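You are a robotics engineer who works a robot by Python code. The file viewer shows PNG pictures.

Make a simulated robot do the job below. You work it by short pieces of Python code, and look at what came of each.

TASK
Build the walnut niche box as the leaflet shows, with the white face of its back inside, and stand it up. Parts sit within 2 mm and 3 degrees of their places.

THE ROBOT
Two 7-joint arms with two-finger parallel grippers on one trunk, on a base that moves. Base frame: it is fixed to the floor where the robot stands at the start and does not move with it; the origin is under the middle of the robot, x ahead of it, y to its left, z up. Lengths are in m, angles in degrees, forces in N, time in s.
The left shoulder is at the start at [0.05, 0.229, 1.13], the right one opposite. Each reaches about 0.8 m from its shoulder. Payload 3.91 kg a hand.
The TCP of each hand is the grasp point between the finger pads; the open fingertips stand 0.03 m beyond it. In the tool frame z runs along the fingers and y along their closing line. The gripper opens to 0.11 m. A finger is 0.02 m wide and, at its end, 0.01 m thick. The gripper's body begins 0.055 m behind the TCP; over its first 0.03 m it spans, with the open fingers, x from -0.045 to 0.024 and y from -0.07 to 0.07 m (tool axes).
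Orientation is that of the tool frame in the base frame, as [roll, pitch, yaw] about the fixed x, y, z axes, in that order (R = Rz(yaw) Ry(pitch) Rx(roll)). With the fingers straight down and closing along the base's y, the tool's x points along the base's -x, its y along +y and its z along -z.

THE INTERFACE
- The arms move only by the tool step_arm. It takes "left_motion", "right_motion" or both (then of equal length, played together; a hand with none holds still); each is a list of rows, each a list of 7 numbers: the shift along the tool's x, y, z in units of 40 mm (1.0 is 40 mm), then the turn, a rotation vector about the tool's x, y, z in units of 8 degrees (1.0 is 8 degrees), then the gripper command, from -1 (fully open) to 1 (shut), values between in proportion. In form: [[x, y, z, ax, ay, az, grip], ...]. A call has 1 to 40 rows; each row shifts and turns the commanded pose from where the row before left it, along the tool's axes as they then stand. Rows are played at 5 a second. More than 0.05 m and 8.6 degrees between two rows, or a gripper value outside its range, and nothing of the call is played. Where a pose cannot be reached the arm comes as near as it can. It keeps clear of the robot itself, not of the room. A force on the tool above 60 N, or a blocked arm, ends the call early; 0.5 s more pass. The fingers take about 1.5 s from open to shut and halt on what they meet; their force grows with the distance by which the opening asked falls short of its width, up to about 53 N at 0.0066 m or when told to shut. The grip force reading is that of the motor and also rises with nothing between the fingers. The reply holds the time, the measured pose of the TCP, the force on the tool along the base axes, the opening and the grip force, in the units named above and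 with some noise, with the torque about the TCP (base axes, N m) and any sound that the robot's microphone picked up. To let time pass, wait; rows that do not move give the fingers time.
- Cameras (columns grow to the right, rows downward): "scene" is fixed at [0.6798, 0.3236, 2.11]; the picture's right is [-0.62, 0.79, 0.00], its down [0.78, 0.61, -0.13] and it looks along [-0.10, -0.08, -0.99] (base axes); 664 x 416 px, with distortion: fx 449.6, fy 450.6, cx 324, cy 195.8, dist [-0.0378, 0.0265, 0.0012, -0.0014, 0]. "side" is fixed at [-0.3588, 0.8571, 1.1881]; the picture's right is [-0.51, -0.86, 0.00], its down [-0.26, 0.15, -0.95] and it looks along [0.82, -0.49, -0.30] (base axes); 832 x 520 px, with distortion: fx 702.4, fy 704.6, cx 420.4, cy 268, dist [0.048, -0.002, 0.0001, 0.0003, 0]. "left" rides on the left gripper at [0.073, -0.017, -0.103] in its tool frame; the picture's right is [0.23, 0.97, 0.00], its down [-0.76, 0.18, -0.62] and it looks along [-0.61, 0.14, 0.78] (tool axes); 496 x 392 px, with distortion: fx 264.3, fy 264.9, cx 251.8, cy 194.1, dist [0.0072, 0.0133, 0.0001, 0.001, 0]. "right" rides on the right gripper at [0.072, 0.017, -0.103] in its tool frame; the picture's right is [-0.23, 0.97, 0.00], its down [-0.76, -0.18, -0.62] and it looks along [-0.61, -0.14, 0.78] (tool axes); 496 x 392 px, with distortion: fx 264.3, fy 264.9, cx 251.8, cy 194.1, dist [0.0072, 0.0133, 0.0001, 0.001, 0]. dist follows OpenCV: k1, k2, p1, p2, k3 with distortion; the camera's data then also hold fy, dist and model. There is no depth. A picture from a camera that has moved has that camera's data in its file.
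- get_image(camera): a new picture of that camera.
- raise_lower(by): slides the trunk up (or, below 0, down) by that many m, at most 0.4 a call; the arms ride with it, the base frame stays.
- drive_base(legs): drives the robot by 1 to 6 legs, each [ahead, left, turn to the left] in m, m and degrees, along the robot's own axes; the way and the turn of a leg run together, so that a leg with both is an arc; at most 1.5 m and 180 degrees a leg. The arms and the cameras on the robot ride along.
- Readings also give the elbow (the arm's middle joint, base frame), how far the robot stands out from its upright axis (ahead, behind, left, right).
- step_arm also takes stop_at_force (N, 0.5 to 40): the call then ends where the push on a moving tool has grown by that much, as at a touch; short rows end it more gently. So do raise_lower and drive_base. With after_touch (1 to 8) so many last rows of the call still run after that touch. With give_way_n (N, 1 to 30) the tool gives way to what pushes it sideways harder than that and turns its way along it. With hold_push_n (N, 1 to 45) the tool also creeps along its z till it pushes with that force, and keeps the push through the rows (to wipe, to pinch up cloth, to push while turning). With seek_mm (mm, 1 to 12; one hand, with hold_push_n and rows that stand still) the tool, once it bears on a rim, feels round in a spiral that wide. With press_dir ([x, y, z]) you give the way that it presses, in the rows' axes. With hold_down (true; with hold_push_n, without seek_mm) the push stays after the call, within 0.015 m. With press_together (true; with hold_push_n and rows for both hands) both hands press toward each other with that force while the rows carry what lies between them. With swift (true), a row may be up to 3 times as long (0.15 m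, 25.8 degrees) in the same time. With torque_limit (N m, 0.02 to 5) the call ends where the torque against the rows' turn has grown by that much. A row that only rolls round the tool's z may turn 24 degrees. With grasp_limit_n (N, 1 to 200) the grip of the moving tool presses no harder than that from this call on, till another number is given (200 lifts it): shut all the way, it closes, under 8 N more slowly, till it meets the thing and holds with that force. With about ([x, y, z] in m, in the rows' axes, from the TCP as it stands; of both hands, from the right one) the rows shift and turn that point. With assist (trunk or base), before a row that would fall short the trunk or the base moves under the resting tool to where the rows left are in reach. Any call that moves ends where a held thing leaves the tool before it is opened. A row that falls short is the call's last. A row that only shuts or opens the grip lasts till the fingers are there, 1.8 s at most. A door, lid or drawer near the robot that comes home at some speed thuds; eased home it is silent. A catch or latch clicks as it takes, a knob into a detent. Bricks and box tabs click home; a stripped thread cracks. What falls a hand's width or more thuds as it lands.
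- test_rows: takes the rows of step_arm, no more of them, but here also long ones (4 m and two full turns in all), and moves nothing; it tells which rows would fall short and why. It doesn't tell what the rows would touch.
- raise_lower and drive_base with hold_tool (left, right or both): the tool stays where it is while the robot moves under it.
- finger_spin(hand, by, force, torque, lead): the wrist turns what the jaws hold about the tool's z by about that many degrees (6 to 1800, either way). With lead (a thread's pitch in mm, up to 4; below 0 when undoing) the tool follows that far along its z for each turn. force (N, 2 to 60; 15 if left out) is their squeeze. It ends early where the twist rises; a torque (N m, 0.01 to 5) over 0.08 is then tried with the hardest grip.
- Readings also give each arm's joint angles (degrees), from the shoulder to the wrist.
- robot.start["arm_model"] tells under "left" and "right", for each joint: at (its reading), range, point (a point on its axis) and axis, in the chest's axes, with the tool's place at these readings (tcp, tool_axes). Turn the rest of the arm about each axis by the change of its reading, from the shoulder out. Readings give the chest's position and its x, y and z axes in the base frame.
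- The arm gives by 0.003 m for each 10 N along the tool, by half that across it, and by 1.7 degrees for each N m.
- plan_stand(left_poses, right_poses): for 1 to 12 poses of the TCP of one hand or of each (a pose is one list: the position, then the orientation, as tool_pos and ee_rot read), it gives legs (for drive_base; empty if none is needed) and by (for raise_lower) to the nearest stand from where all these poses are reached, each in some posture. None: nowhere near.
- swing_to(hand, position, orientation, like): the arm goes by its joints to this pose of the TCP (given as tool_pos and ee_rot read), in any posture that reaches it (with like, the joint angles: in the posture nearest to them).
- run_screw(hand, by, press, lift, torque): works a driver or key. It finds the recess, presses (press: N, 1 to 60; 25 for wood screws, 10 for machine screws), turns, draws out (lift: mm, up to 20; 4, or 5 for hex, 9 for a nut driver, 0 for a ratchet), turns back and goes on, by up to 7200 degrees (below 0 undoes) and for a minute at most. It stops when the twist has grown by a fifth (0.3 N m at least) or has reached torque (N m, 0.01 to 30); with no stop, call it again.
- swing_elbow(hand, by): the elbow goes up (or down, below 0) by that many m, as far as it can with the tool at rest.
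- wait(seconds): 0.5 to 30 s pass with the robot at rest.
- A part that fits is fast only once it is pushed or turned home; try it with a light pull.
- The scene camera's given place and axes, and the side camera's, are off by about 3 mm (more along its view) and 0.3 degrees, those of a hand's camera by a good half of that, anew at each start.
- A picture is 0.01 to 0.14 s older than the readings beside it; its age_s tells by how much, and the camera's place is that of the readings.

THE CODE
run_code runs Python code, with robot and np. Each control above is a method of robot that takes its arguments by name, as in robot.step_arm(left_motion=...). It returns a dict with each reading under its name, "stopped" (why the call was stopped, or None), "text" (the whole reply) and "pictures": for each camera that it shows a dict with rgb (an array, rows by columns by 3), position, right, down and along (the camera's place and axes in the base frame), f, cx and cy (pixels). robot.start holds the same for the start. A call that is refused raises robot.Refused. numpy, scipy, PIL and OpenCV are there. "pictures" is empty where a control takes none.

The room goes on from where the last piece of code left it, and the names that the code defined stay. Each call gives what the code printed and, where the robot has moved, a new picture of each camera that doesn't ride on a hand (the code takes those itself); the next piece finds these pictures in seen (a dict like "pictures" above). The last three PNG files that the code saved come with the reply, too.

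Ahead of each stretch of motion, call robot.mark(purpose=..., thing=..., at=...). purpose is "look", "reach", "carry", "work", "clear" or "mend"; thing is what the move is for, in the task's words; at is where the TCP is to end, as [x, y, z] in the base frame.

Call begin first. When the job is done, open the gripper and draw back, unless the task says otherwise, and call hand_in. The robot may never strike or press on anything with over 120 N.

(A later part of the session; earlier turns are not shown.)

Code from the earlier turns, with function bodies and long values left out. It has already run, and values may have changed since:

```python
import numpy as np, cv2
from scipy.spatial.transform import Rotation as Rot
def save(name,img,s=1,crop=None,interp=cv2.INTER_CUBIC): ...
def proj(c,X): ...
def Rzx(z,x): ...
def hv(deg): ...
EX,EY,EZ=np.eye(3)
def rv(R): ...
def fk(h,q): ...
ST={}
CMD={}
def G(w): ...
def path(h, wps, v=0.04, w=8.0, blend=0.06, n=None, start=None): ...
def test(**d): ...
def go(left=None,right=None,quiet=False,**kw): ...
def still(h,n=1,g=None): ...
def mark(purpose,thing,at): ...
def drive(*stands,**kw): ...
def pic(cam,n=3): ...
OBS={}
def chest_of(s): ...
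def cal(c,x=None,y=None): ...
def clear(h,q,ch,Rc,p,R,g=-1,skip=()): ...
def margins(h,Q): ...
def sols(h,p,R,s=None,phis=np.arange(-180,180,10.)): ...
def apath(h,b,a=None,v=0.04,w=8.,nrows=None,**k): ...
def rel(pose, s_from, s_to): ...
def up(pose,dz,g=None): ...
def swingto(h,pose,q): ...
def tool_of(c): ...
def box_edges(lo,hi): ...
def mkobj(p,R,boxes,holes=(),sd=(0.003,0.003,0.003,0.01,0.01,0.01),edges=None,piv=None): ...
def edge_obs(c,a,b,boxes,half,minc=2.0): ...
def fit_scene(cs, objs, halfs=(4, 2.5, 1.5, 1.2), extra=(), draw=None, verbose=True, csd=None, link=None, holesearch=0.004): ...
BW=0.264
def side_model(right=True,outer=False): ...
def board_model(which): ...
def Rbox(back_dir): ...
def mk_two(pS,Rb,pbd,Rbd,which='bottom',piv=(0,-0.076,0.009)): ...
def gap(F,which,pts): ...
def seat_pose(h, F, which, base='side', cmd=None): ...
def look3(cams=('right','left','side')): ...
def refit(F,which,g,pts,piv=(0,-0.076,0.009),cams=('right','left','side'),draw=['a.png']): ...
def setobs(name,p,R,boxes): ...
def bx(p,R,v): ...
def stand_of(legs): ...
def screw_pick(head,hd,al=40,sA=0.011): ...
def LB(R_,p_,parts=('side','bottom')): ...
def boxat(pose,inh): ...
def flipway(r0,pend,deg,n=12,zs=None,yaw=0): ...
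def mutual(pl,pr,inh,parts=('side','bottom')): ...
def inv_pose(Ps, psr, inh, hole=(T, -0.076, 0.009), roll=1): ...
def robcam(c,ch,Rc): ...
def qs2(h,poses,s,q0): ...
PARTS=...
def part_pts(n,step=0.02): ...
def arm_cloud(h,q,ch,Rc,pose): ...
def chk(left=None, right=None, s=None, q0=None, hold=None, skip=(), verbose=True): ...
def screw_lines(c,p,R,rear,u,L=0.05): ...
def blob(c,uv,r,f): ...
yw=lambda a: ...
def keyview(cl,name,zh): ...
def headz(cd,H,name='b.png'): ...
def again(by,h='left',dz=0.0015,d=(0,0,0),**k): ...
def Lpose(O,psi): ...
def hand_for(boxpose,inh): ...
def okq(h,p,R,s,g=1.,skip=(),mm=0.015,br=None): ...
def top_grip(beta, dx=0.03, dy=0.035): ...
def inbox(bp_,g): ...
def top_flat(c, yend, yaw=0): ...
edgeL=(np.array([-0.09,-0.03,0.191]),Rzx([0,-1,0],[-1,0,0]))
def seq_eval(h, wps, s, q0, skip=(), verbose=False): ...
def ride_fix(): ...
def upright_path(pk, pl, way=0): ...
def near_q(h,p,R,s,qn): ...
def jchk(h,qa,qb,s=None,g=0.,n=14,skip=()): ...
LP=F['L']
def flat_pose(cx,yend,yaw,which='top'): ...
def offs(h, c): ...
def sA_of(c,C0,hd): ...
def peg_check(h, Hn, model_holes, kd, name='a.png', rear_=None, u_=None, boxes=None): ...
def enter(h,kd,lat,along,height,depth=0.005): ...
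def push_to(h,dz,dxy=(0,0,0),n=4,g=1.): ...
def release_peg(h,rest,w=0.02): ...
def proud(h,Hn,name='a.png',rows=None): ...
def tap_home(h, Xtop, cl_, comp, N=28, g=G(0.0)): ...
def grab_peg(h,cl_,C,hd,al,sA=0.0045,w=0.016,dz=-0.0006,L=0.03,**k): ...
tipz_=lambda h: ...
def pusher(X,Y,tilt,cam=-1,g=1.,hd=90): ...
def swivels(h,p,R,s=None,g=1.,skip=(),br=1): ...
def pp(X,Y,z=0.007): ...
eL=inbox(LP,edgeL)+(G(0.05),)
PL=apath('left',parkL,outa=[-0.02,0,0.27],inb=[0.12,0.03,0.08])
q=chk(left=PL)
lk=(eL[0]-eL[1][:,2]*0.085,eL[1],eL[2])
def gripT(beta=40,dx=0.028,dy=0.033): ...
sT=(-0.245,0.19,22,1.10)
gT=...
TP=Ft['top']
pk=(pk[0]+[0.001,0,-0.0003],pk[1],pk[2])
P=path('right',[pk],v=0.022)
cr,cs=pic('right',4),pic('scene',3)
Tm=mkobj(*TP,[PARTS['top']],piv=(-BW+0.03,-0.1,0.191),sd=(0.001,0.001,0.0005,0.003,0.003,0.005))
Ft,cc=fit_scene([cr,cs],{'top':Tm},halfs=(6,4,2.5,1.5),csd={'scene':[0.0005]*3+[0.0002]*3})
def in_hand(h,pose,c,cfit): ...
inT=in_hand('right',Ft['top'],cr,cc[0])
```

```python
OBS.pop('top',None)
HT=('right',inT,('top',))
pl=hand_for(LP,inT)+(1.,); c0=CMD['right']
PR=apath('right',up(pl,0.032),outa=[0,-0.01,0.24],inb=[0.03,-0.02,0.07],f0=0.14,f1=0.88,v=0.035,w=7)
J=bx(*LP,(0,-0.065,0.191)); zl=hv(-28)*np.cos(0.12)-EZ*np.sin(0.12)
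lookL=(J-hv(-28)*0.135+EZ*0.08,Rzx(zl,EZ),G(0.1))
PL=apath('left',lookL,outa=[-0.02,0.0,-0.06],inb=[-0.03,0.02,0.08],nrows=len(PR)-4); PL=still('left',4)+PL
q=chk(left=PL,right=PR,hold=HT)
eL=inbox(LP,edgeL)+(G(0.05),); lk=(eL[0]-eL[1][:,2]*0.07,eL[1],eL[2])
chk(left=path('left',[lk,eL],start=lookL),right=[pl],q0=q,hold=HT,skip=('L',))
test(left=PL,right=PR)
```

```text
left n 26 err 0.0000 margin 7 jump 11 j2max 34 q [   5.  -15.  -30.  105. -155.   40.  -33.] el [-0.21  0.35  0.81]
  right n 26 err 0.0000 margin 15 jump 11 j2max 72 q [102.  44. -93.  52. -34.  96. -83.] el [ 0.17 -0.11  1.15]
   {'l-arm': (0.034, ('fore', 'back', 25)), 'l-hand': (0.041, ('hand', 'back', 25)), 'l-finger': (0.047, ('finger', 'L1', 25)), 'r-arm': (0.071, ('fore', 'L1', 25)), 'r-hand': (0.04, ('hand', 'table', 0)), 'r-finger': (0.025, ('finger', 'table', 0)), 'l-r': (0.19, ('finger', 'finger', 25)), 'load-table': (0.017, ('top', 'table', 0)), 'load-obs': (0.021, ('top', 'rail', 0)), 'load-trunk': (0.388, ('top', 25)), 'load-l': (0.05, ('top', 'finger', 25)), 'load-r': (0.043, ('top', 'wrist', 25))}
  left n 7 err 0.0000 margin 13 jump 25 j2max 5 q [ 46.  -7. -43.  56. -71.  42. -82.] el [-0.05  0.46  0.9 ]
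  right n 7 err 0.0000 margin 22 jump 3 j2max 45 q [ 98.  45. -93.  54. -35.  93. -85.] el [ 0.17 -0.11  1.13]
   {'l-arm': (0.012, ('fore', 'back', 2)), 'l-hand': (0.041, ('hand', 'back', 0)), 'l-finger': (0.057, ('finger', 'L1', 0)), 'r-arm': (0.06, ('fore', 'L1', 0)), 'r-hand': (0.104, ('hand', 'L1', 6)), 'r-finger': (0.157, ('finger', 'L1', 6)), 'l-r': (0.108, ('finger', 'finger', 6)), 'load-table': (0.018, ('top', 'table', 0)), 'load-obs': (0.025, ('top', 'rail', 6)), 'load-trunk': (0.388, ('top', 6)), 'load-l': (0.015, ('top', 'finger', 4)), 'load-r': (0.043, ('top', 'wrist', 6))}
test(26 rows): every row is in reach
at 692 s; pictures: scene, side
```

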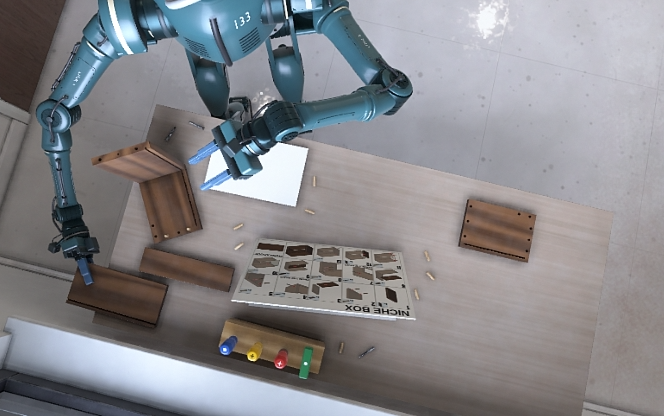

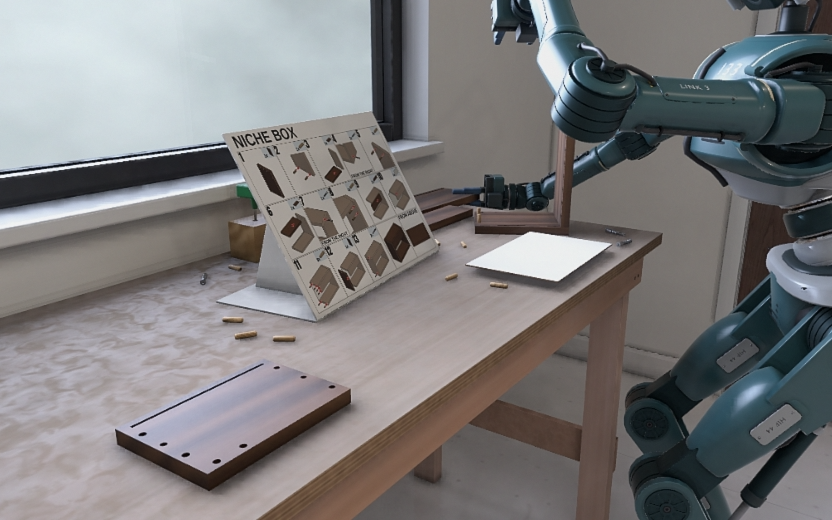

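```python
def edge_grip(pitch=0,x=-0.09,d=0.03,z=0.191):
    a=np.radians(pitch); return np.array([x,-d,z]),Rzx([np.sin(a),-np.cos(a),0],[-1,0,0])
def allq(h,p,R,s=None,g=0.,skip=(),zmin=0.95,step=15):
    ch,Rc=chest_of(s); Q=sols(h,p,R,s,np.arange(-180,180,step)*1.)
    for q,m in zip(Q,margins(h,Q) if len(Q) else []):
        el=Rc@fk(h,q[:7])[2][3]+ch
        if m>8 and q[0]>20 and q[2]<0 and el[2]>zmin: print('     ',q[:7].round(0),'m %.0f'%m,'el',el.round(2),clear(h,q[:7],ch,Rc,p,R,g,skip)['arm'])
for pitch in (0,12):
    e=inbox(LP,edge_grip(pitch)); print('grip',pitch); allq('left',*e)
    print(' pre'); allq('left',e[0]-e[1][:,2]*0.07,e[1])
for hd_,pt in ((-35,25),(-45,20)):
    a=np.radians(pt); zl=hv(hd_)*np.cos(a)-EZ*np.sin(a); print('look',hd_,pt); allq('left',J-hv(hd_)*0.12+EZ*0.09,Rzx(zl,EZ))
```

```text
grip 0
      [  75.    1. -106.   56. -144.  -31.   46.] m 20 el [0.   0.52 1.02] (0.045, 'f:back')
      [  82.   -2. -119.   56. -123.  -36.   37.] m 21 el [0.01 0.51 1.05] (0.045, 'f:back')
      [  88.   -6. -132.   56. -107.  -43.   32.] m 15 el [0.02 0.49 1.07] (0.045, 'f:back')
      [  62.    2.  -79.   56.  -15.   29. -106.] m 25 el [-0.02  0.51  0.96] (0.045, 'f:back')
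      [  69.    2.  -92.   56.   11.   28. -121.] m 25 el [-0.01  0.52  0.99] (0.045, 'f:back')
      [  75.    1. -106.   56.   36.   31. -134.] m 24 el [0.   0.52 1.02] (0.045, 'f:back')
      [  82.   -2. -119.   56.   57.   36. -143.] m 21 el [0.01 0.51 1.05] (0.045, 'f:back')
      [  88.   -6. -132.   56.   73.   43. -148.] m 15 el [0.02 0.49 1.07] (0.045, 'f:back')
 pre
      [  77.   14. -107.   70. -142.  -31.   42.] m 22 el [-0.02  0.58  1.03] (0.039, 'f:back')
      [  85.   11. -121.   70. -122.  -38.   32.] m 26 el [-0.01  0.57  1.06] (0.039, 'f:back')
      [  92.    6. -134.   70. -105.  -46.   26.] m 13 el [0.   0.55 1.1 ] (0.039, 'f:back')
      [  60.   15.  -77.   70.  -18.   28. -103.] m 38 el [-0.05  0.57  0.95] (0.04, 'w:back')
      [  68.   16.  -92.   70.   11.   28. -122.] m 39 el [-0.04  0.58  0.99] (0.04, 'w:back')
      [  77.   14. -107.   70.   38.   31. -138.] m 34 el [-0.02  0.58  1.03] (0.04, 'w:back')
      [  85.   11. -121.   70.   58.   38. -148.] m 24 el [-0.01  0.57  1.06] (0.04, 'w:back')
      [  92.    6. -134.   70.   75.   46. -154.] m 13 el [0.   0.55 1.1 ] (0.039, 'f:back')
grip 12
      [ 65.   3. -77.  60. 131. -27. 108.] m 26 el [-0.01  0.52  0.97] (0.075, 'w:foot')
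      [  86.   -0. -117.   60. -141.  -25.   55.] m 23 el [0.01 0.52 1.07] (0.075, 'w:foot')
      [  93.   -4. -130.   60. -119.  -31.   44.] m 17 el [0.02 0.5  1.1 ] (0.075, 'w:foot')
      [ 65.   3. -77.  60. -49.  27. -72.] m 26 el [-0.01  0.52  0.97] (0.075, 'w:foot')
      [ 72.   3. -91.  60. -22.  22. -87.] m 26 el [-0.    0.53  1.01] (0.075, 'w:foot')
      [  79.    2. -104.   60.   10.   22. -108.] m 25 el [0.01 0.53 1.04] (0.075, 'w:foot')
      [  86.   -0. -117.   60.   39.   25. -125.] m 23 el [0.01 0.52 1.07] (0.075, 'w:foot')
      [  93.   -4. -130.   60.   61.   31. -136.] m 17 el [0.02 0.5  1.1 ] (0.075, 'w:foot')
 pre
      [ 64.  16. -75.  75. 127. -27. 114.] m 37 el [-0.05  0.58  0.97] (0.072, 'w:foot')
      [ 73.  17. -90.  75. 155. -21.  97.] m 9 el [-0.04  0.59  1.01] (0.072, 'w:foot')
      [  91.   12. -119.   75. -137.  -25.   49.] m 27 el [-0.01  0.58  1.1 ] (0.072, 'w:foot')
      [  98.    7. -132.   75. -115.  -32.   37.] m 15 el [-0.    0.55  1.13] (0.072, 'w:foot')
      [ 64.  16. -75.  75. -53.  27. -66.] m 39 el [-0.05  0.58  0.97] (0.072, 'w:foot')
      [ 73.  17. -90.  75. -25.  21. -83.] m 40 el [-0.04  0.59  1.01] (0.072, 'w:foot')
      [  82.   16. -105.   75.   11.   20. -109.] m 39 el [-0.02  0.59  1.06] (0.072, 'w:foot')
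      [  91.   12. -119.   75.   43.   25. -131.] m 28 el [-0.01  0.58  1.1 ] (0.072, 'w:foot')
      [  98.    7. -132.   75.   65.   32. -143.] m 15 el [-0.    0.55  1.13] (0.072, 'w:foot')
look -35 25
      [  60.   17.  -77.  101.   29.  -40. -143.] m 29 el [-0.06  0.58  0.96] (0.096, 'w:back')
      [  72.   18.  -91.  101.   24.  -35. -125.] m 41 el [-0.04  0.6   1.01] (0.096, 'w:back')
      [  84.   17. -104.  101.   16.  -31. -105.] m 40 el [-0.03  0.6   1.07] (0.096, 'w:back')
      [  95.   13. -117.  101.    5.  -28.  -81.] m 30 el [-0.01  0.58  1.12] (0.096, 'w:back')
      [ 105.    7. -128.  101.   -7.  -29.  -56.] m 19 el [-0.01  0.55  1.17] (0.096, 'w:back')
      [ 113.   -1. -138.  101.  -18.  -31.  -33.] m 9 el [-0.    0.51  1.21] (0.096, 'w:back')
      [  60.   17.  -77.  101. -151.   40.   37.] m 13 el [-0.06  0.58  0.96] (0.096, 'w:back')
      [  72.   18.  -91.  101. -156.   35.   55.] m 8 el [-0.04  0.6   1.01] (0.096, 'w:back')
look -45 20
      [  72.   21.  -91.   95.   43.  -16. -149.] m 23 el [-0.05  0.61  1.01] (0.086, 'w:back')
      [  84.   20. -105.   95.   11.  -11. -106.] m 42 el [-0.04  0.61  1.06] (0.086, 'w:back')
      [  94.   16. -119.   95.  -32.  -13.  -51.] m 28 el [-0.02  0.59  1.11] (0.085, 'w:back')
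      [ 103.   10. -131.   95.  -50.  -21.  -22.] m 16 el [-0.01  0.56  1.16] (0.085, 'w:back')
      [  60.   20.  -76.   95. -127.   25.   10.] m 37 el [-0.07  0.6   0.96] (0.085, 'w:back')
      [  72.   21.  -91.   95. -137.   16.   31.] m 27 el [-0.05  0.61  1.01] (0.085, 'w:back')
      [  94.   16. -119.   95.  148.   13.  129.] m 16 el [-0.02  0.59  1.11] (0.085, 'w:back')
      [ 103.   10. -131.   95.  130.   21.  158.] m 14 el [-0.01  0.56  1.16] (0.086, 'w:back')
at 692 s; pictures: none, as the robot has not moved
```

```python
edgeL=edge_grip(8,x=-0.09,d=0.035); eL=inbox(LP,edgeL)+(G(0.05),); lk=(eL[0]-eL[1][:,2]*0.08,eL[1],eL[2])
a=np.radians(22); zl=hv(-64)*np.cos(a)-EZ*np.sin(a)
lookL=(J-hv(-60)*0.115+hv(-150)*0.075+EZ*0.10,Rzx(zl,EZ),G(0.05)); allq('left',lookL[0],lookL[1])
ql=near_q('left',lookL[0],lookL[1],None,np.array([84,20,-100,95,-30,22,-70])); print(ql.round(0)); jchk('left',ST['left']['q'],ql)
q=chk(left=path('left',[lk,eL],start=lookL,v=0.025),right=[pl],q0={'left':ql,'right':q['right']},hold=HT,skip=('L',))
```

```text
[ 63.  20. -75.  93.  94. -32. 148.] m 24 el [-0.06  0.6   0.97] (0.1, 'w:back')
      [ 74.  22. -90.  93. 109. -21. 143.] m 29 el [-0.05  0.61  1.02] (0.1, 'w:back')
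      [  85.   20. -104.   93.  140.  -12.  121.] m 24 el [-0.04  0.61  1.07] (0.1, 'w:back')
      [  96.   16. -118.   93. -152.  -11.   63.] m 12 el [-0.02  0.6   1.12] (0.1, 'w:back')
      [ 105.   10. -131.   93. -114.  -19.   33.] m 16 el [-0.01  0.57  1.17] (0.1, 'w:back')
      [ 63.  20. -75.  93. -86.  32. -32.] m 43 el [-0.06  0.6   0.97] (0.1, 'w:back')
      [ 74.  22. -90.  93. -71.  21. -37.] m 45 el [-0.05  0.61  1.02] (0.1, 'w:back')
      [  85.   20. -104.   93.  -40.   12.  -59.] m 43 el [-0.04  0.61  1.07] (0.1, 'w:back')
      [  96.   16. -118.   93.   28.   11. -117.] m 29 el [-0.02  0.6   1.12] (0.1, 'w:back')
      [ 105.   10. -131.   93.   66.   19. -147.] m 16 el [-0.01  0.57  1.17] (0.1, 'w:back')
[  87.   20. -107.   93.  -28.   11.  -69.]
 jchk {'arm': (0.1, 'w:back', np.float64(1.0)), 'hand': (0.078, 'h:back', np.float64(1.0)), 'finger': (0.052, 'f:L1', np.float64(0.69))} off line 0.038 zmin 0.918
  left n 8 err 0.0000 margin 25 jump 8 j2max 20 q [ 65.   2. -80.  58. -33.  26. -86.] el [-0.01  0.51  0.97]
  right n 8 err 0.0000 margin 22 jump 3 j2max 45 q [ 98.  45. -93.  54. -35.  93. -85.] el [ 0.17 -0.11  1.13]
   {'l-arm': (0.07, ('wrist', 'foot', 5)), 'l-hand': (0.057, ('hand', 'leaflet', 4)), 'l-finger': (0.075, ('finger', 'L1', 0)), 'r-arm': (0.06, ('fore', 'L1', 0)), 'r-hand': (0.104, ('hand', 'L1', 7)), 'r-finger': (0.157, ('finger', 'L1', 7)), 'l-r': (0.107, ('hand', 'finger', 7)), 'load-table': (0.018, ('top', 'table', 0)), 'load-obs': (0.025, ('top', 'rail', 7)), 'load-trunk': (0.388, ('top', 7)), 'load-l': (0.009, ('top', 'finger', 3)), 'load-r': (0.043, ('top', 'wrist', 7))}
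at 692 s; pictures: none, as the robot has not moved
```

```python
zl=hv(-70)*np.cos(a)-EZ*np.sin(a); lookL=(J-hv(-60)*0.12+hv(-150)*0.068+EZ*0.10,Rzx(zl,EZ),G(0.05))
ql=near_q('left',lookL[0],lookL[1],None,np.array([82,18,-100,90,-35,20,-65])); print(ql.round(0)); jchk('left',ST['left']['q'],ql)
mark('reach','top board',lookL[0]); swingto('left',lookL[:2],ql)
PR=apath('right',up(pl,0.032),outa=[0,-0.01,0.24],inb=[0.03,-0.02,0.07],f0=0.14,f1=0.88,v=0.035,w=7)
chk(right=PR,hold=HT)
if test(right=PR):
    mark('carry','top board',pl[0]); go(right=PR+[PR[-1]]*2)
    cl,cr,cd,cs=pic('left',4),pic('right',4),pic('side',4),pic('scene',4); save('a.png',cl['rgb'],2.5); save('b.png',cr['rgb'],2.5)
```

```text
[ 81.  20. -98.  88. -37.  24. -67.]
 jchk {'arm': (0.1, 'w:back', np.float64(1.0)), 'hand': (0.078, 'h:back', np.float64(1.0)), 'finger': (0.069, 'f:L1', np.float64(1.0))} off line 0.021 zmin 0.918
t 693.6 stopped None chest [-0.2453  0.1905  1.1012] head 21.0 {'stops so far': 2}
  left p [0.2327 0.2432 0.9175] z [ 0.317 -0.871 -0.375] x [ 0.129 -0.352  0.927] err mm [-0.3  1.1 -0.7] deg [-0.  0.  0.]
     F [ 0.7  0.3 -0.1] M [ 0.02  0.01 -0.03] w 0.0486 gf 0.1 q [ 81.  20. -98.  88. -37.  24. -68.] el [-0.04   0.608  1.051]
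  left n 26 err 0.0000 margin 43 jump 1 j2max 20 q [ 81.  20. -98.  88. -38.  24. -67.] el [-0.04  0.61  1.05]
  right n 26 err 0.0000 margin 15 jump 11 j2max 72 q [102.  44. -93.  52. -34.  96. -83.] el [ 0.17 -0.11  1.15]
   {'l-arm': (0.1, ('wrist', 'back', 25)), 'l-hand': (0.078, ('hand', 'back', 0)), 'l-finger': (0.071, ('finger', 'L1', 0)), 'r-arm': (0.071, ('fore', 'L1', 25)), 'r-hand': (0.04, ('hand', 'table', 0)), 'r-finger': (0.025, ('finger', 'table', 0)), 'l-r': (0.163, ('hand', 'finger', 25)), 'load-table': (0.017, ('top', 'table', 0)), 'load-obs': (0.021, ('top', 'rail', 0)), 'load-trunk': (0.388, ('top', 25)), 'load-l': (0.035, ('top', 'finger', 25)), 'load-r': (0.043, ('top', 'wrist', 25))}
test(26 rows): every row is in reach
t 699.4 stopped None chest [-0.2446  0.1908  1.1047] head 21.0 {'left_mean force': [-0.15, 0.14, -0.3], 'right_mean force': [-0.21, 0.32, -3.54], "right joints allow a turn about the tool's z of": [270.0, -90.0], 'stops so far': 2}
  right p [0.3666 0.1489 1.081 ] z [-0.393  0.682 -0.617] x [-0.311  0.533  0.787] err mm [ 0.4  0.9 -1.8] deg [-0.1  0.2  0.1]
     F [ 0.1 -0.2 -3.8] M [-0.09 -0.08  0.03] w 0.0178 gf 53.1 q [ 106.   43. -102.   52.  -28.   94.  -86.] el [ 0.172 -0.108  1.164]
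at 699 s; pictures: scene, side, a.png, b.png
```

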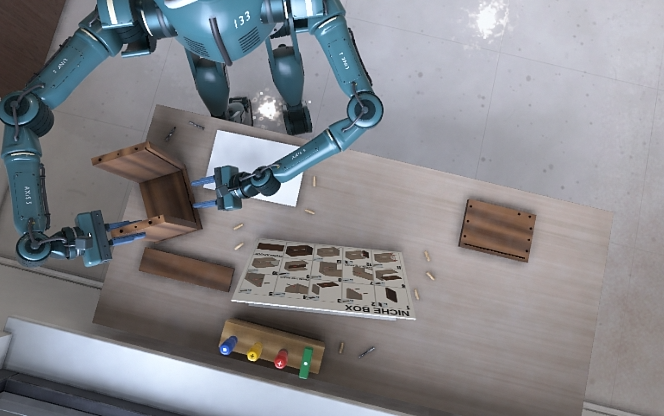

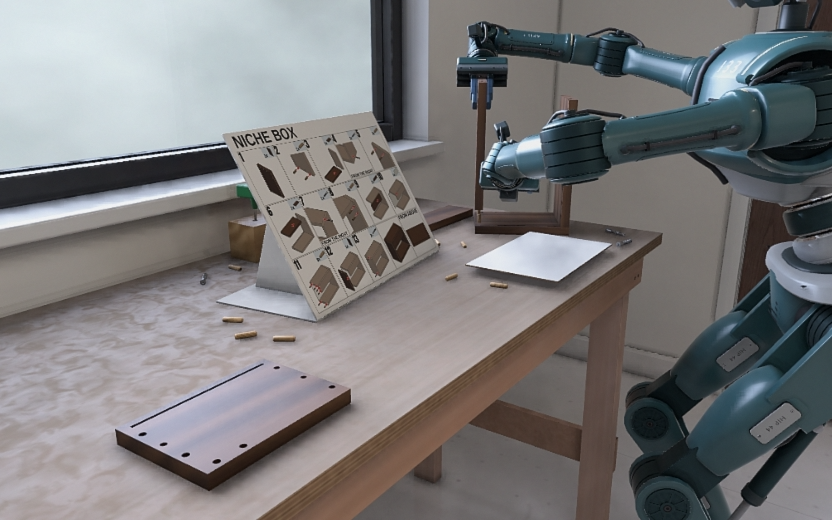

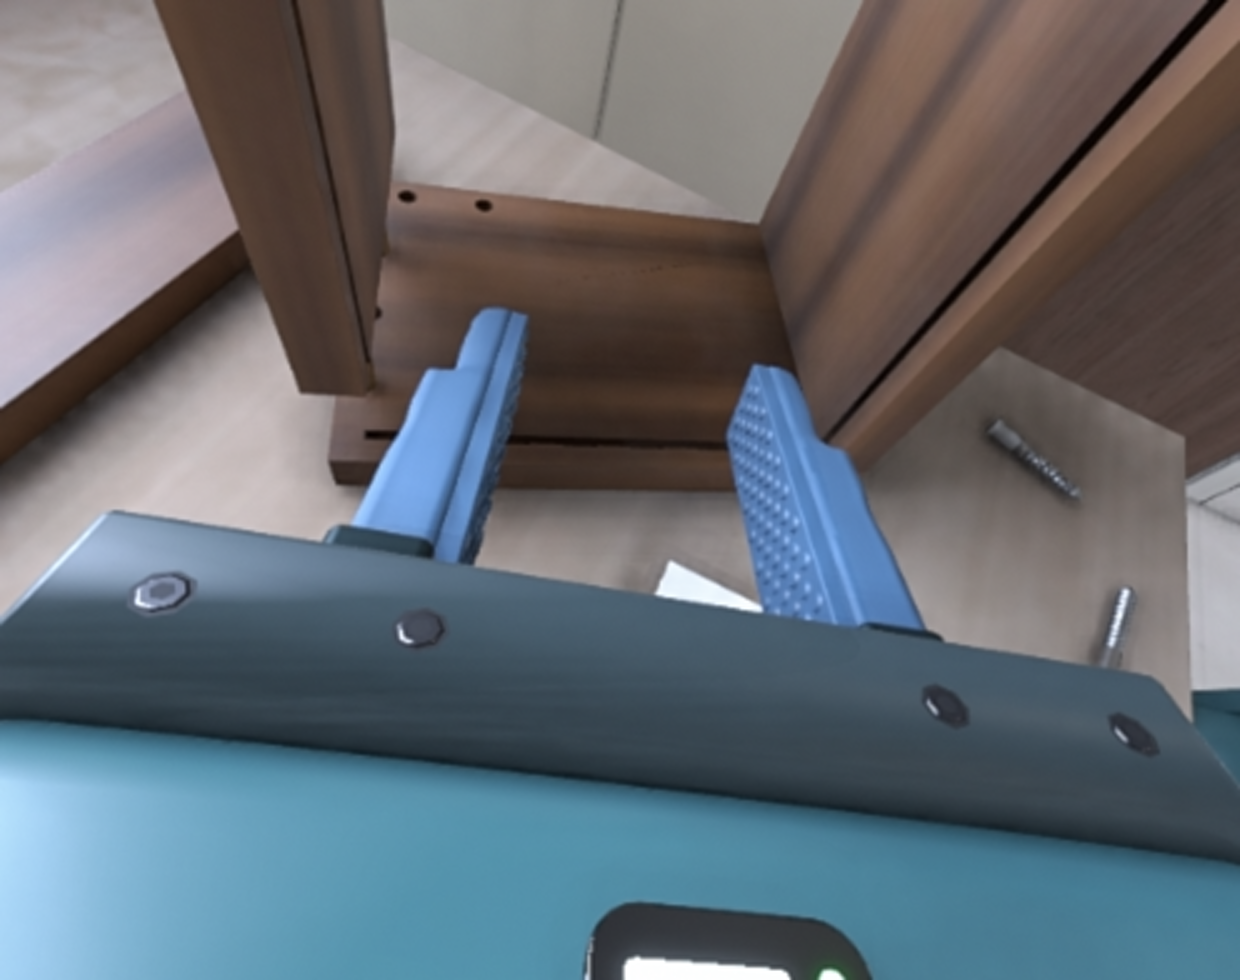

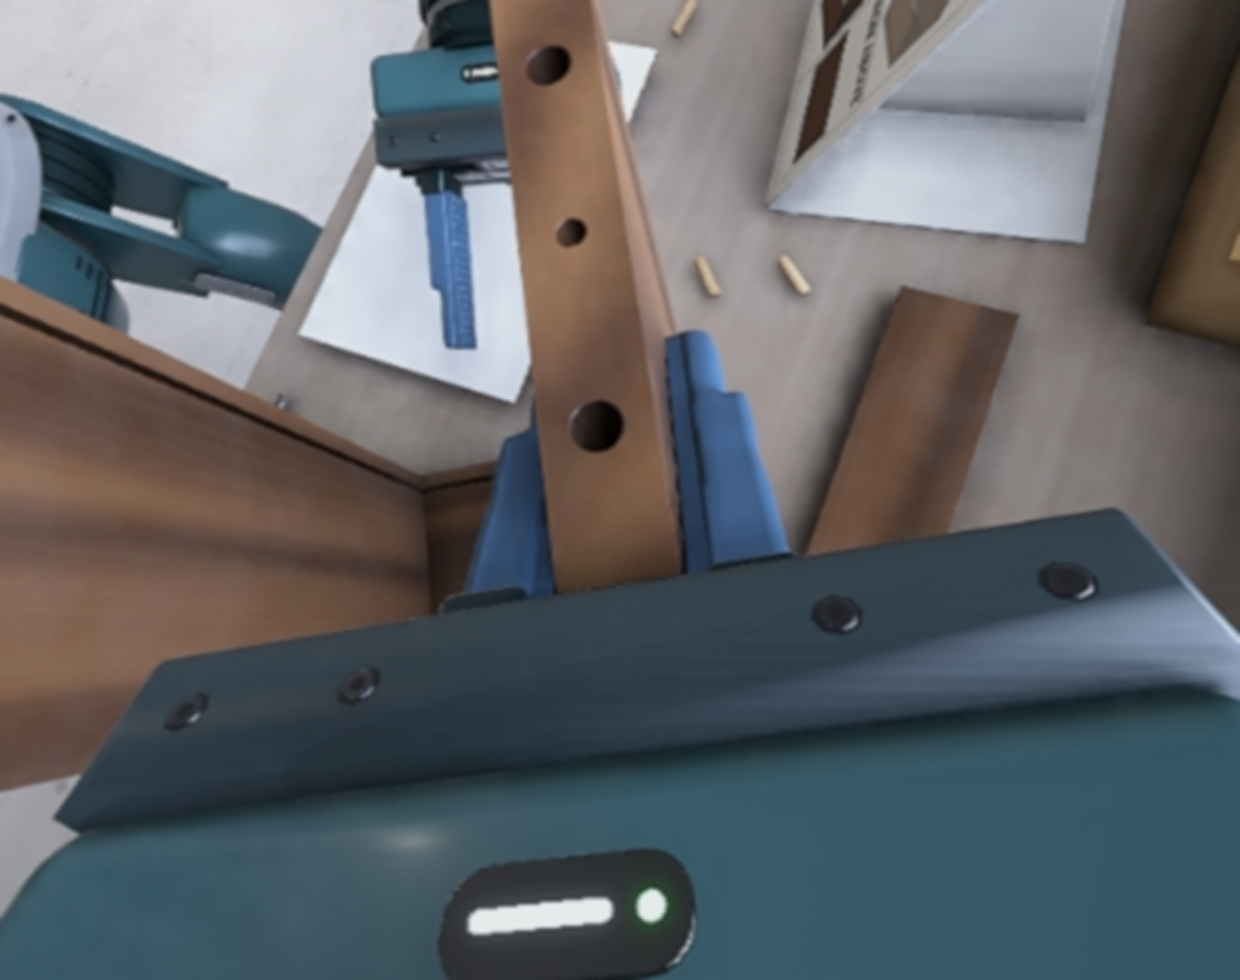

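```python
def fit_pair(cams,basepose,baseparts,baseholes,partpose,part,partholes=(),piv=(0,-0.065,0.191),draw=None,halfs=(4,2.5,1.5,1.2),psd=(0.002,0.002,0.002,0.008,0.008,0.01),bsd=(0.001,0.001,0.0002,0.0005,0.0005,0.004),pts=(),verbose=True):
    A=mkobj(*basepose,[PARTS[n] for n in baseparts],holes=baseholes,piv=piv,sd=bsd); B=mkobj(*partpose,[PARTS[part]],holes=partholes,piv=piv,sd=psd)
    F,cc=fit_scene(cams,{'A':A,'B':B},halfs=halfs,draw=draw,verbose=verbose)
    pa,Ra=F['A']; pb,Rb=F['B']
    print('offsets in the box frame, mm',[((Ra.T@(pb+Rb@np.array(v)-pa)-v)*1e3).round(1).tolist() for v in pts],'turn',rv(Ra.T@Rb).round(2))
    return F,cc
holesSide=[h for h in side_model()[1] if h[0][1]<-0.125]; holesTop=[h for h in board_model('top')[1] if h[0][0]<-0.1]; holesBot=[h for h in board_model('bottom')[1] if h[0][0]<-0.1]
dpts=[(0,-0.032,0.191),(0,-0.098,0.191)]
F,cc=fit_pair([cl,cr,cd,cs],LP,('side','bottom'),holesSide+holesBot,boxat((ST['right']['p'],CMD['right'][1]),inT),'top',holesTop,draw=['a.png','b.png',None,'c.png'],pts=dpts)
```

```text
A moved [-0.6  0.9 -0.1] [-0.02  0.01  0.43] sd [0.4 0.5 0.2] [0.03 0.02 0.06]
B moved [ 1.2 -1.3  4.1] [-0.47 -0.27  0.2 ] sd [0.5 0.5 0.4] [0.06 0.05 0.05]
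 relative sd [0.21 0.25 0.33]
 cams [('left', [-0.1, -0.5, -0.5]), ('right', [0.8, -0.0, 0.1]), ('side', [-0.5, 0.5, -0.1]), ('scene', [-0.2, -0.3, 1.3])]
 fits [('left', 'A', 59, 0.2), ('left', 'B', 32, 0.1), ('right', 'A', 17, 0.4), ('right', 'B', 47, 1.0), ('side', 'A', 28, 0.5), ('side', 'B', 15, 1.2), ('scene', 'A', 39, 0.6), ('scene', 'B', 23, 0.6)]
offsets in the box frame, mm [[-34.1, -2.1, 1.4], [-34.7, -2.1, 1.2]] turn [ 0.23 -0.01 -0.53]
at 699 s; pictures: a.png, b.png, c.png
```

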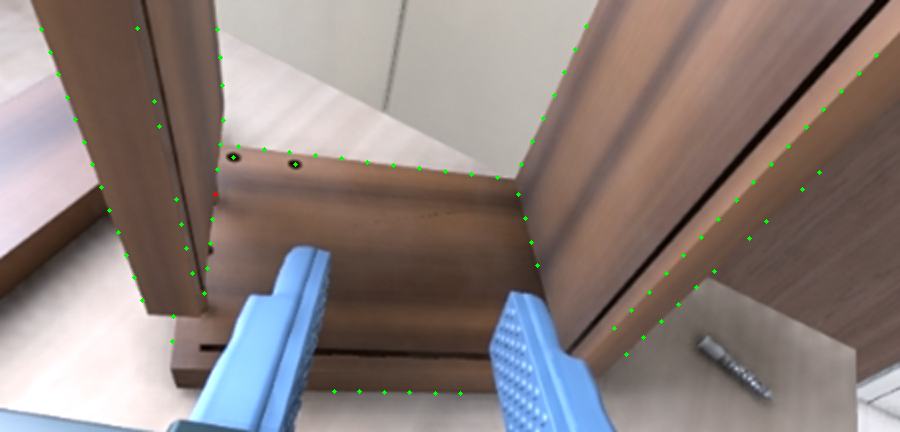

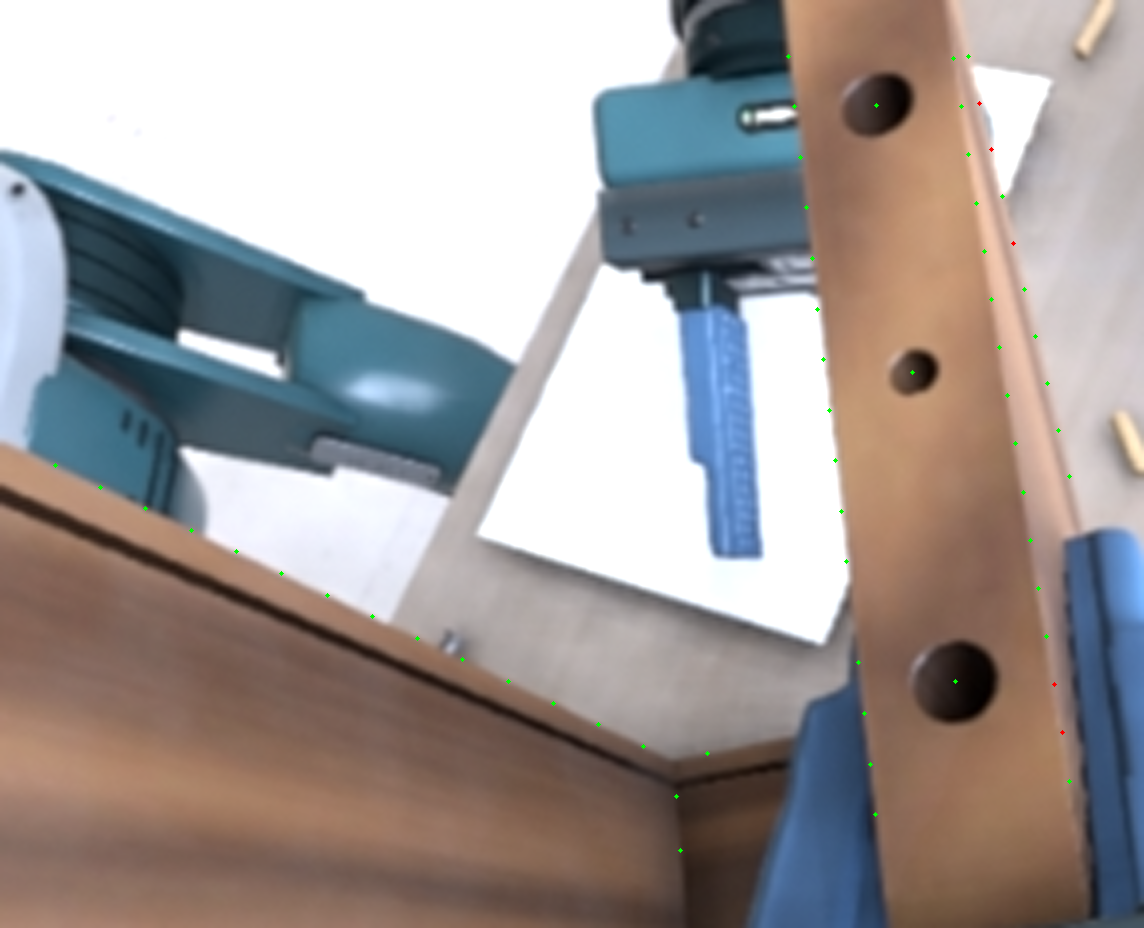

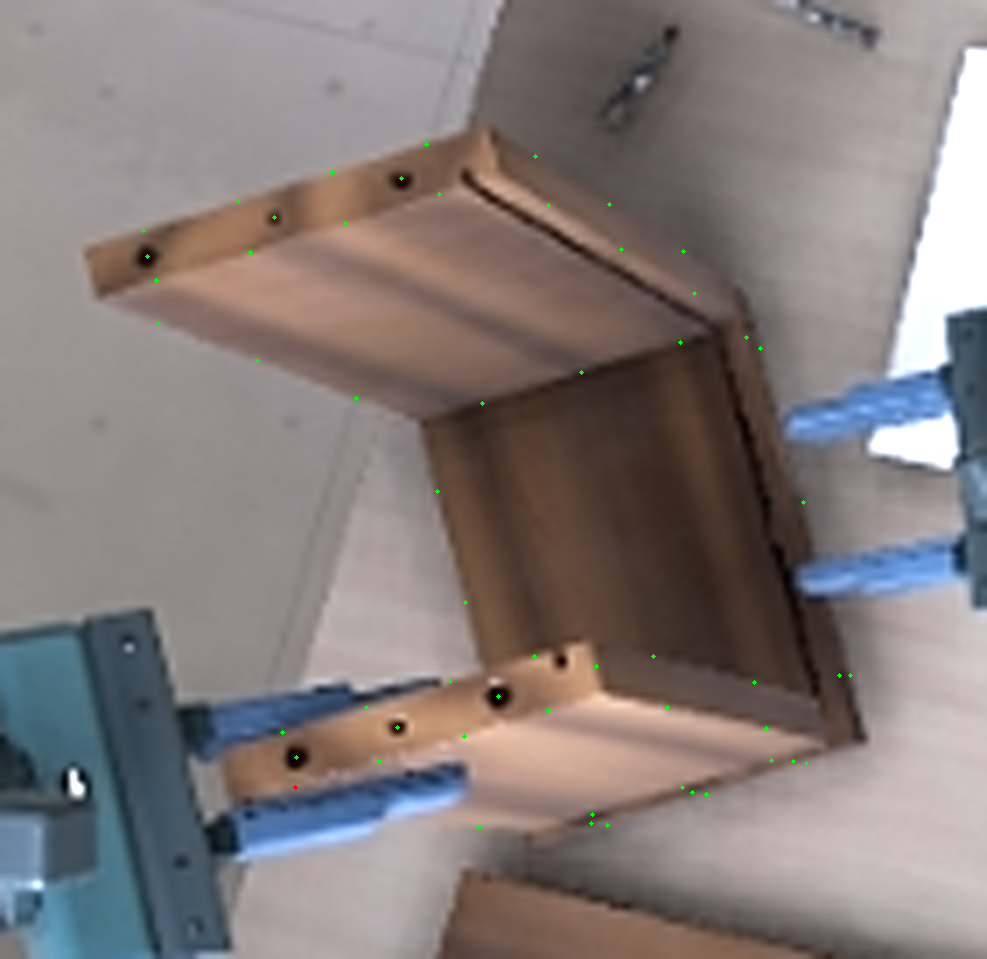

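```python
def overlay(c,items,name,crop,s=6,gain=1.4):
    x0,y0,x1,y1=crop; im=np.clip(cv2.resize(c['rgb'][y0:y1,x0:x1],None,fx=s,fy=s,interpolation=cv2.INTER_CUBIC)*gain,0,255).astype(np.uint8).copy()
    for pose,part,col in items:
        for a_,b_ in box_edges(*PARTS[part]):
            X=pose[0]+(a_+np.linspace(0,1,max(6,int(np.linalg.norm(b_-a_)/0.003)))[:,None]*(b_-a_))@pose[1].T; X=X[(X-c['position'])@c['along']>0.03]
            for q_ in proj(c,X) if len(X) else []:
                if x0<q_[0]<x1 and y0<q_[1]<y1: cv2.circle(im,tuple(np.round((q_-[x0,y0]+0.5)*s-0.5).astype(int)),1,col,-1)
    save(name,im)
overlay(cc[0],[(F['A'],'side',(0,255,0)),(F['B'],'top',(255,0,0))],'a.png',(100,55,200,205),s=8)
B0=(F['B'][0]-EZ*0.003,F['B'][1])
F2,cc2=fit_pair([cl,cd,cs],F['A'],('side','bottom'),holesSide+holesBot,B0,'top',holesTop,pts=dpts,halfs=(5,3,1.5,1.2))
overlay(cc2[0],[(F2['A'],'side',(0,255,0)),(F2['B'],'top',(255,0,0))],'b.png',(100,55,200,205),s=8)
```

```text
A moved [ 0.2  0.3 -0. ] [-0.01 -0.    0.04] sd [0.5 0.5 0.2] [0.03 0.02 0.07]
B moved [-0.   0.6  3.8] [ 0.02 -0.01  0.04] sd [0.5 0.6 0.5] [0.07 0.07 0.08]
 relative sd [0.25 0.29 0.42]
 cams [('left', [0.1, -0.1, -0.5]), ('side', [-0.1, 0.1, -0.4]), ('scene', [-0.2, -0.4, 0.8])]
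 fits [('left', 'A', 57, 0.2), ('left', 'B', 32, 0.2), ('side', 'A', 28, 0.5), ('side', 'B', 15, 1.2), ('scene', 'A', 39, 0.6), ('scene', 'B', 23, 0.6)]
offsets in the box frame, mm [[-35.0, -1.8, 1.4], [-35.5, -1.8, 1.1]] turn [ 0.23 -0.04 -0.52]
at 699 s; pictures: a.png, b.png
```

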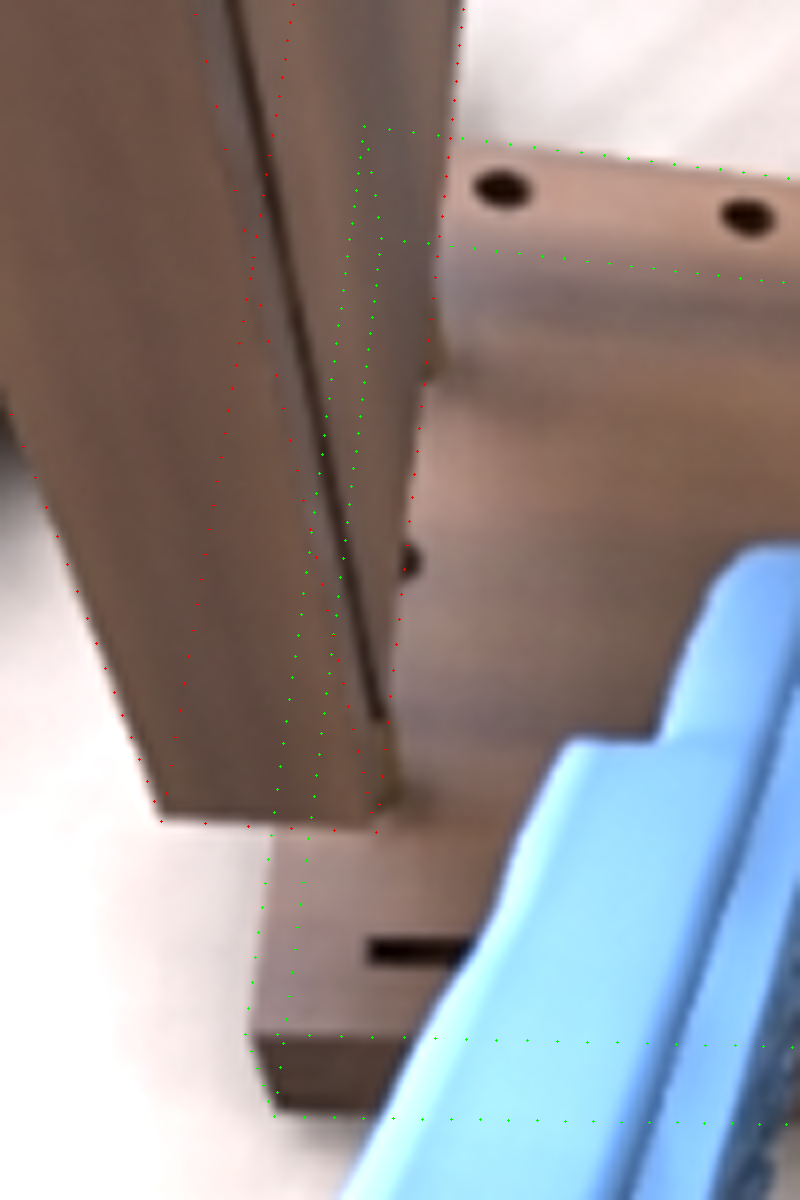

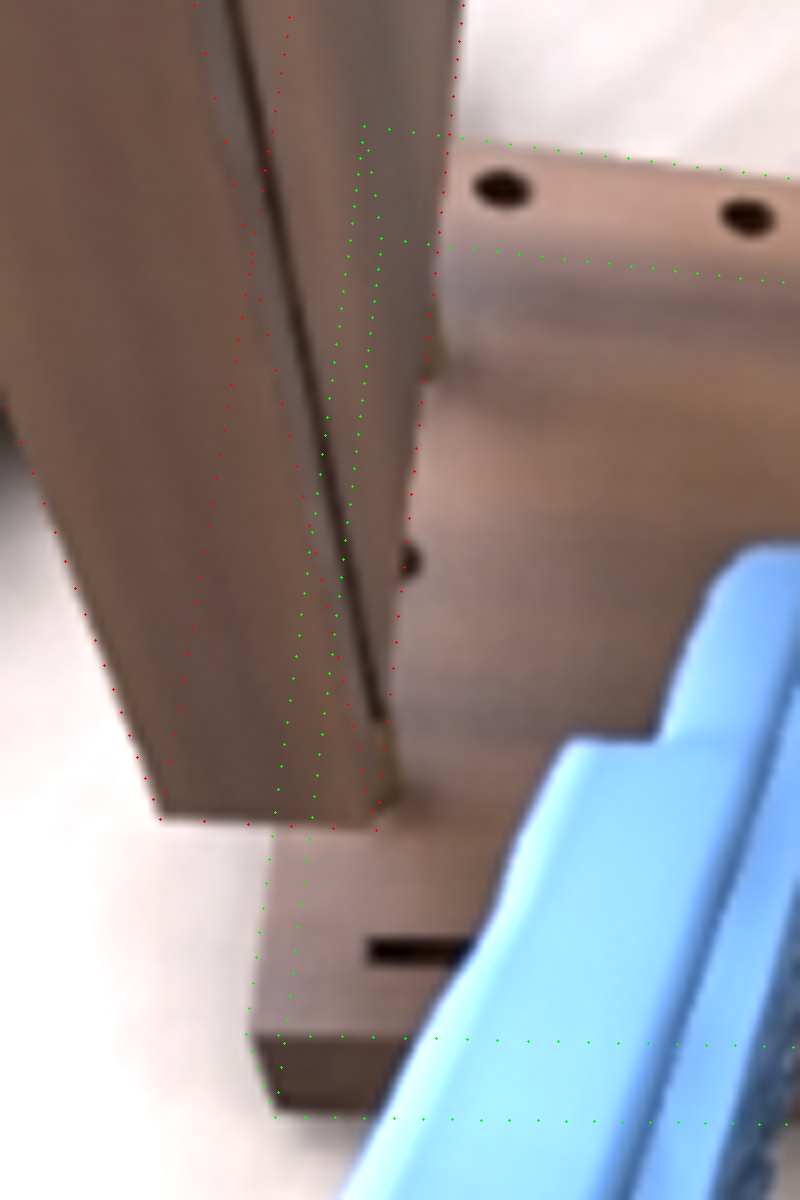

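```python
def seat_cmd(h,F,cmd=None):
    # the command that would put part B onto its place in A
    c=cmd or CMD[h]; Q=F['A'][1]@F['B'][1].T; return F['A'][0]+Q@(c[0]-F['B'][0]),Q@c[1],1.
Fm_={'A':F['A'],'B':((F['B'][0]+F2['B'][0]-F2['A'][0]+F['A'][0])/2,F['B'][1])}
seat=seat_cmd('right',Fm_); tgt=up(seat,0.021)
go(right=path('right',[tgt],v=0.006)+[tgt]*2)
cl,cr,cd,cs=pic('left',4),pic('right',4),pic('side',4),pic('scene',4)
F,cc=fit_pair([cl,cr,cd,cs],F['A'],('side','bottom'),holesSide+holesBot,(F['A'][0]+EZ*0.021,F['A'][1]),'top',holesTop,pts=dpts,halfs=(3,2,1.5,1.2))
overlay(cc[0],[(F['A'],'side',(0,255,0)),(F['B'],'top',(255,0,0))],'a.png',(100,55,200,205),s=8)
```

```text
t 701.5 stopped None chest [-0.2446  0.1907  1.1047] head 21.0 {'left_mean force': [-0.1, 0.04, -0.03], 'right_mean force': [0.2, -0.22, -3.69], "right joints allow a turn about the tool's z of": [270.0, -90.0], 'stops so far': 2}
  right p [0.3668 0.1481 1.0685] z [-0.394  0.689 -0.609] x [-0.309  0.524  0.793] err mm [ 1.5  0.9 -0.2] deg [ 0.1  0.  -0.2]
     F [-0.5  0.6 -3.7] M [-0.07 -0.04 -0.01] w 0.0178 gf 52.5 q [ 104.   44. -102.   53.  -28.   93.  -87.] el [ 0.17  -0.111  1.16 ]
A moved [ 0.2 -0.3  0. ] [-0.    0.    0.04] sd [0.4 0.5 0.2] [0.03 0.02 0.07]
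B moved [ 1.5 -0.4  0.4] [-0.07 -0.41  0.28] sd [0.5 0.5 0.3] [0.07 0.06 0.05]
 relative sd [0.23 0.29 0.31]
 cams [('left', [0.7, -0.1, -0.6]), ('right', [-0.6, 0.9, -0.5]), ('side', [-0.6, -0.1, -0.3]), ('scene', [-0.2, -0.8, 1.0])]
 fits [('left', 'A', 55, 0.2), ('left', 'B', 21, 0.8), ('right', 'A', 17, 0.5), ('right', 'B', 44, 1.4), ('side', 'A', 24, 0.5), ('side', 'B', 14, 1.4), ('scene', 'A', 38, 0.5), ('scene', 'B', 22, 0.8)]
offsets in the box frame, mm [[-21.2, -0.8, 1.0], [-21.5, -0.8, 1.2]] turn [-0.24 -0.32 -0.27]
at 701 s; pictures: scene, side, a.png
```

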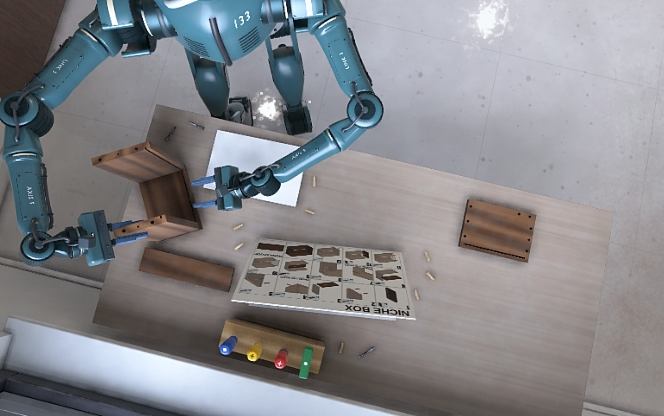

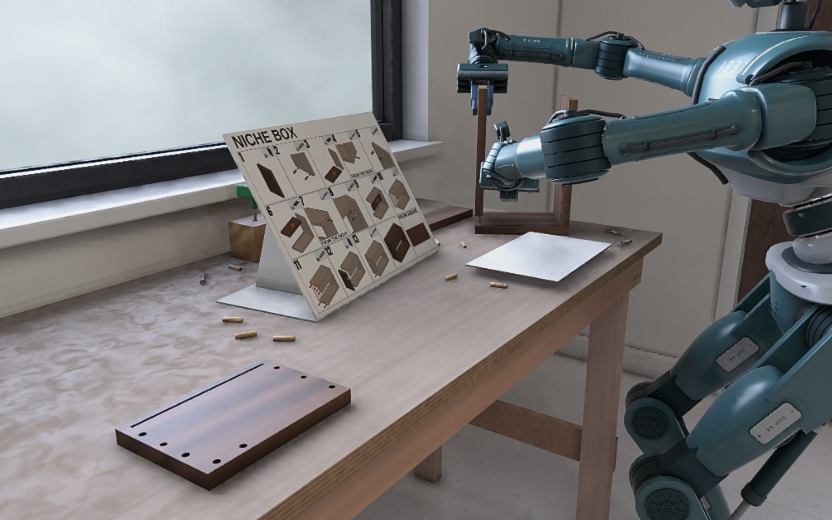

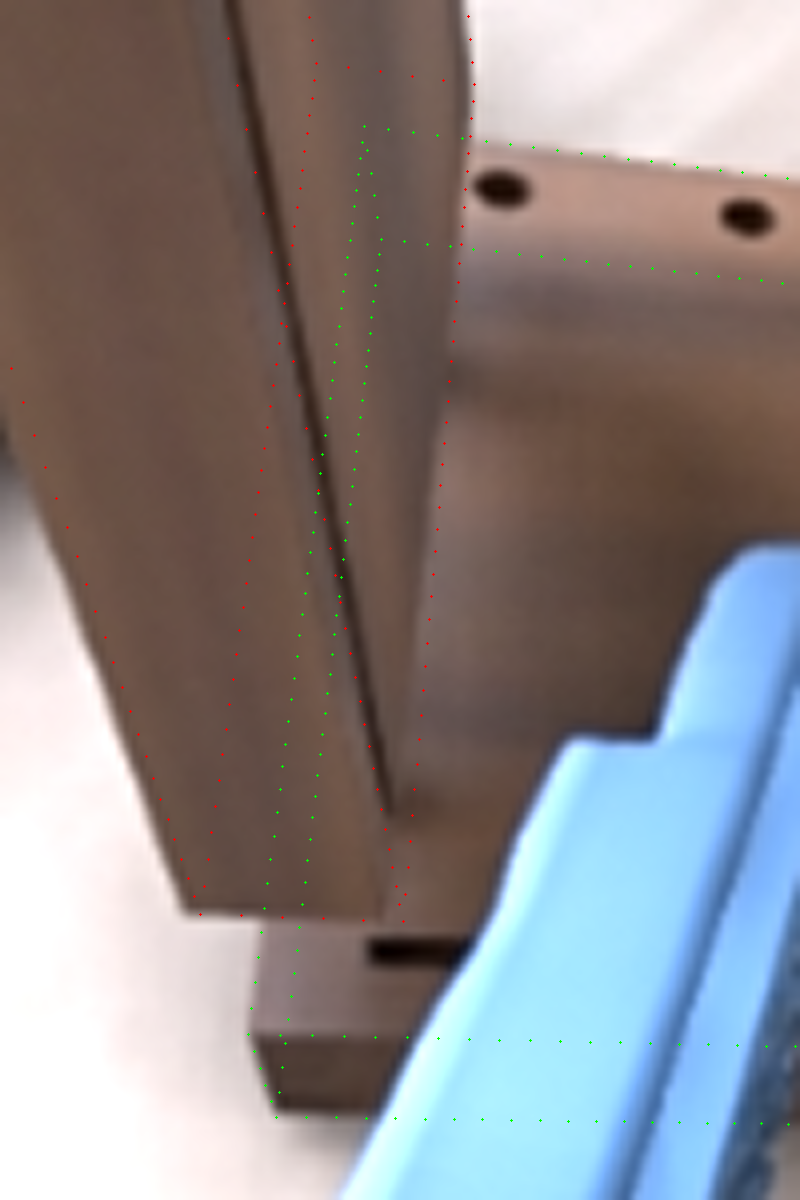

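```python
B0=(F['B'][0]+F['A'][1]@[0,0,0.0015],F['B'][1])
F,cc=fit_pair([cl,cr,cd,cs],F['A'],('side','bottom'),holesSide+holesBot,B0,'top',holesTop,pts=dpts,halfs=(5,3,2,1.5,1.2))
overlay(cc[0],[(F['A'],'side',(0,255,0)),(F['B'],'top',(255,0,0))],'a.png',(100,55,200,205),s=8)
F2,cc2=fit_pair([cl,cd,cs],F['A'],('side','bottom'),holesSide+holesBot,F['B'],'top',holesTop,pts=dpts,halfs=(3,1.5,1.2))
```

```text
A moved [ 0.1  0.1 -0. ] [-0.01  0.01  0.02] sd [0.4 0.5 0.2] [0.03 0.02 0.06]
B moved [-1.2  0.   0.3] [ 0.15  0.1  -0.47] sd [0.5 0.5 0.3] [0.06 0.05 0.05]
 relative sd [0.2  0.24 0.3 ]
 cams [('left', [0.0, -0.8, -0.6]), ('right', [0.1, 0.7, 0.4]), ('side', [-0.3, 0.4, -0.2]), ('scene', [0.3, -0.5, 1.5])]
 fits [('left', 'A', 57, 0.2), ('left', 'B', 34, 0.2), ('right', 'A', 17, 0.3), ('right', 'B', 49, 0.9), ('side', 'A', 25, 0.6), ('side', 'B', 14, 0.9), ('scene', 'A', 38, 0.6), ('scene', 'B', 22, 0.6)]
offsets in the box frame, mm [[-21.6, -0.2, 1.6], [-21.7, -0.2, 1.3]] turn [ 0.25 -0.32 -0.09]
A moved [ 0.   0.3 -0. ] [-0.01 -0.   -0.02] sd [0.5 0.5 0.2] [0.03 0.03 0.07]
B moved [0.1 0.3 0.2] [-0.05 -0.08 -0.01] sd [0.5 0.6 0.4] [0.07 0.07 0.08]
 relative sd [0.24 0.27 0.36]
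 cams [('left', [0.1, -0.4, -0.5]), ('side', [-0.3, 0.5, -0.2]), ('scene', [0.0, -0.3, 1.0])]
 fits [('left', 'A', 55, 0.2), ('left', 'B', 31, 0.1), ('side', 'A', 25, 0.6), ('side', 'B', 15, 0.9), ('scene', 'A', 38, 0.5), ('scene', 'B', 22, 0.6)]
offsets in the box frame, mm [[-21.7, -0.2, 1.6], [-21.9, -0.2, 1.3]] turn [ 0.23 -0.36 -0.16]
at 701 s; pictures: a.png
```

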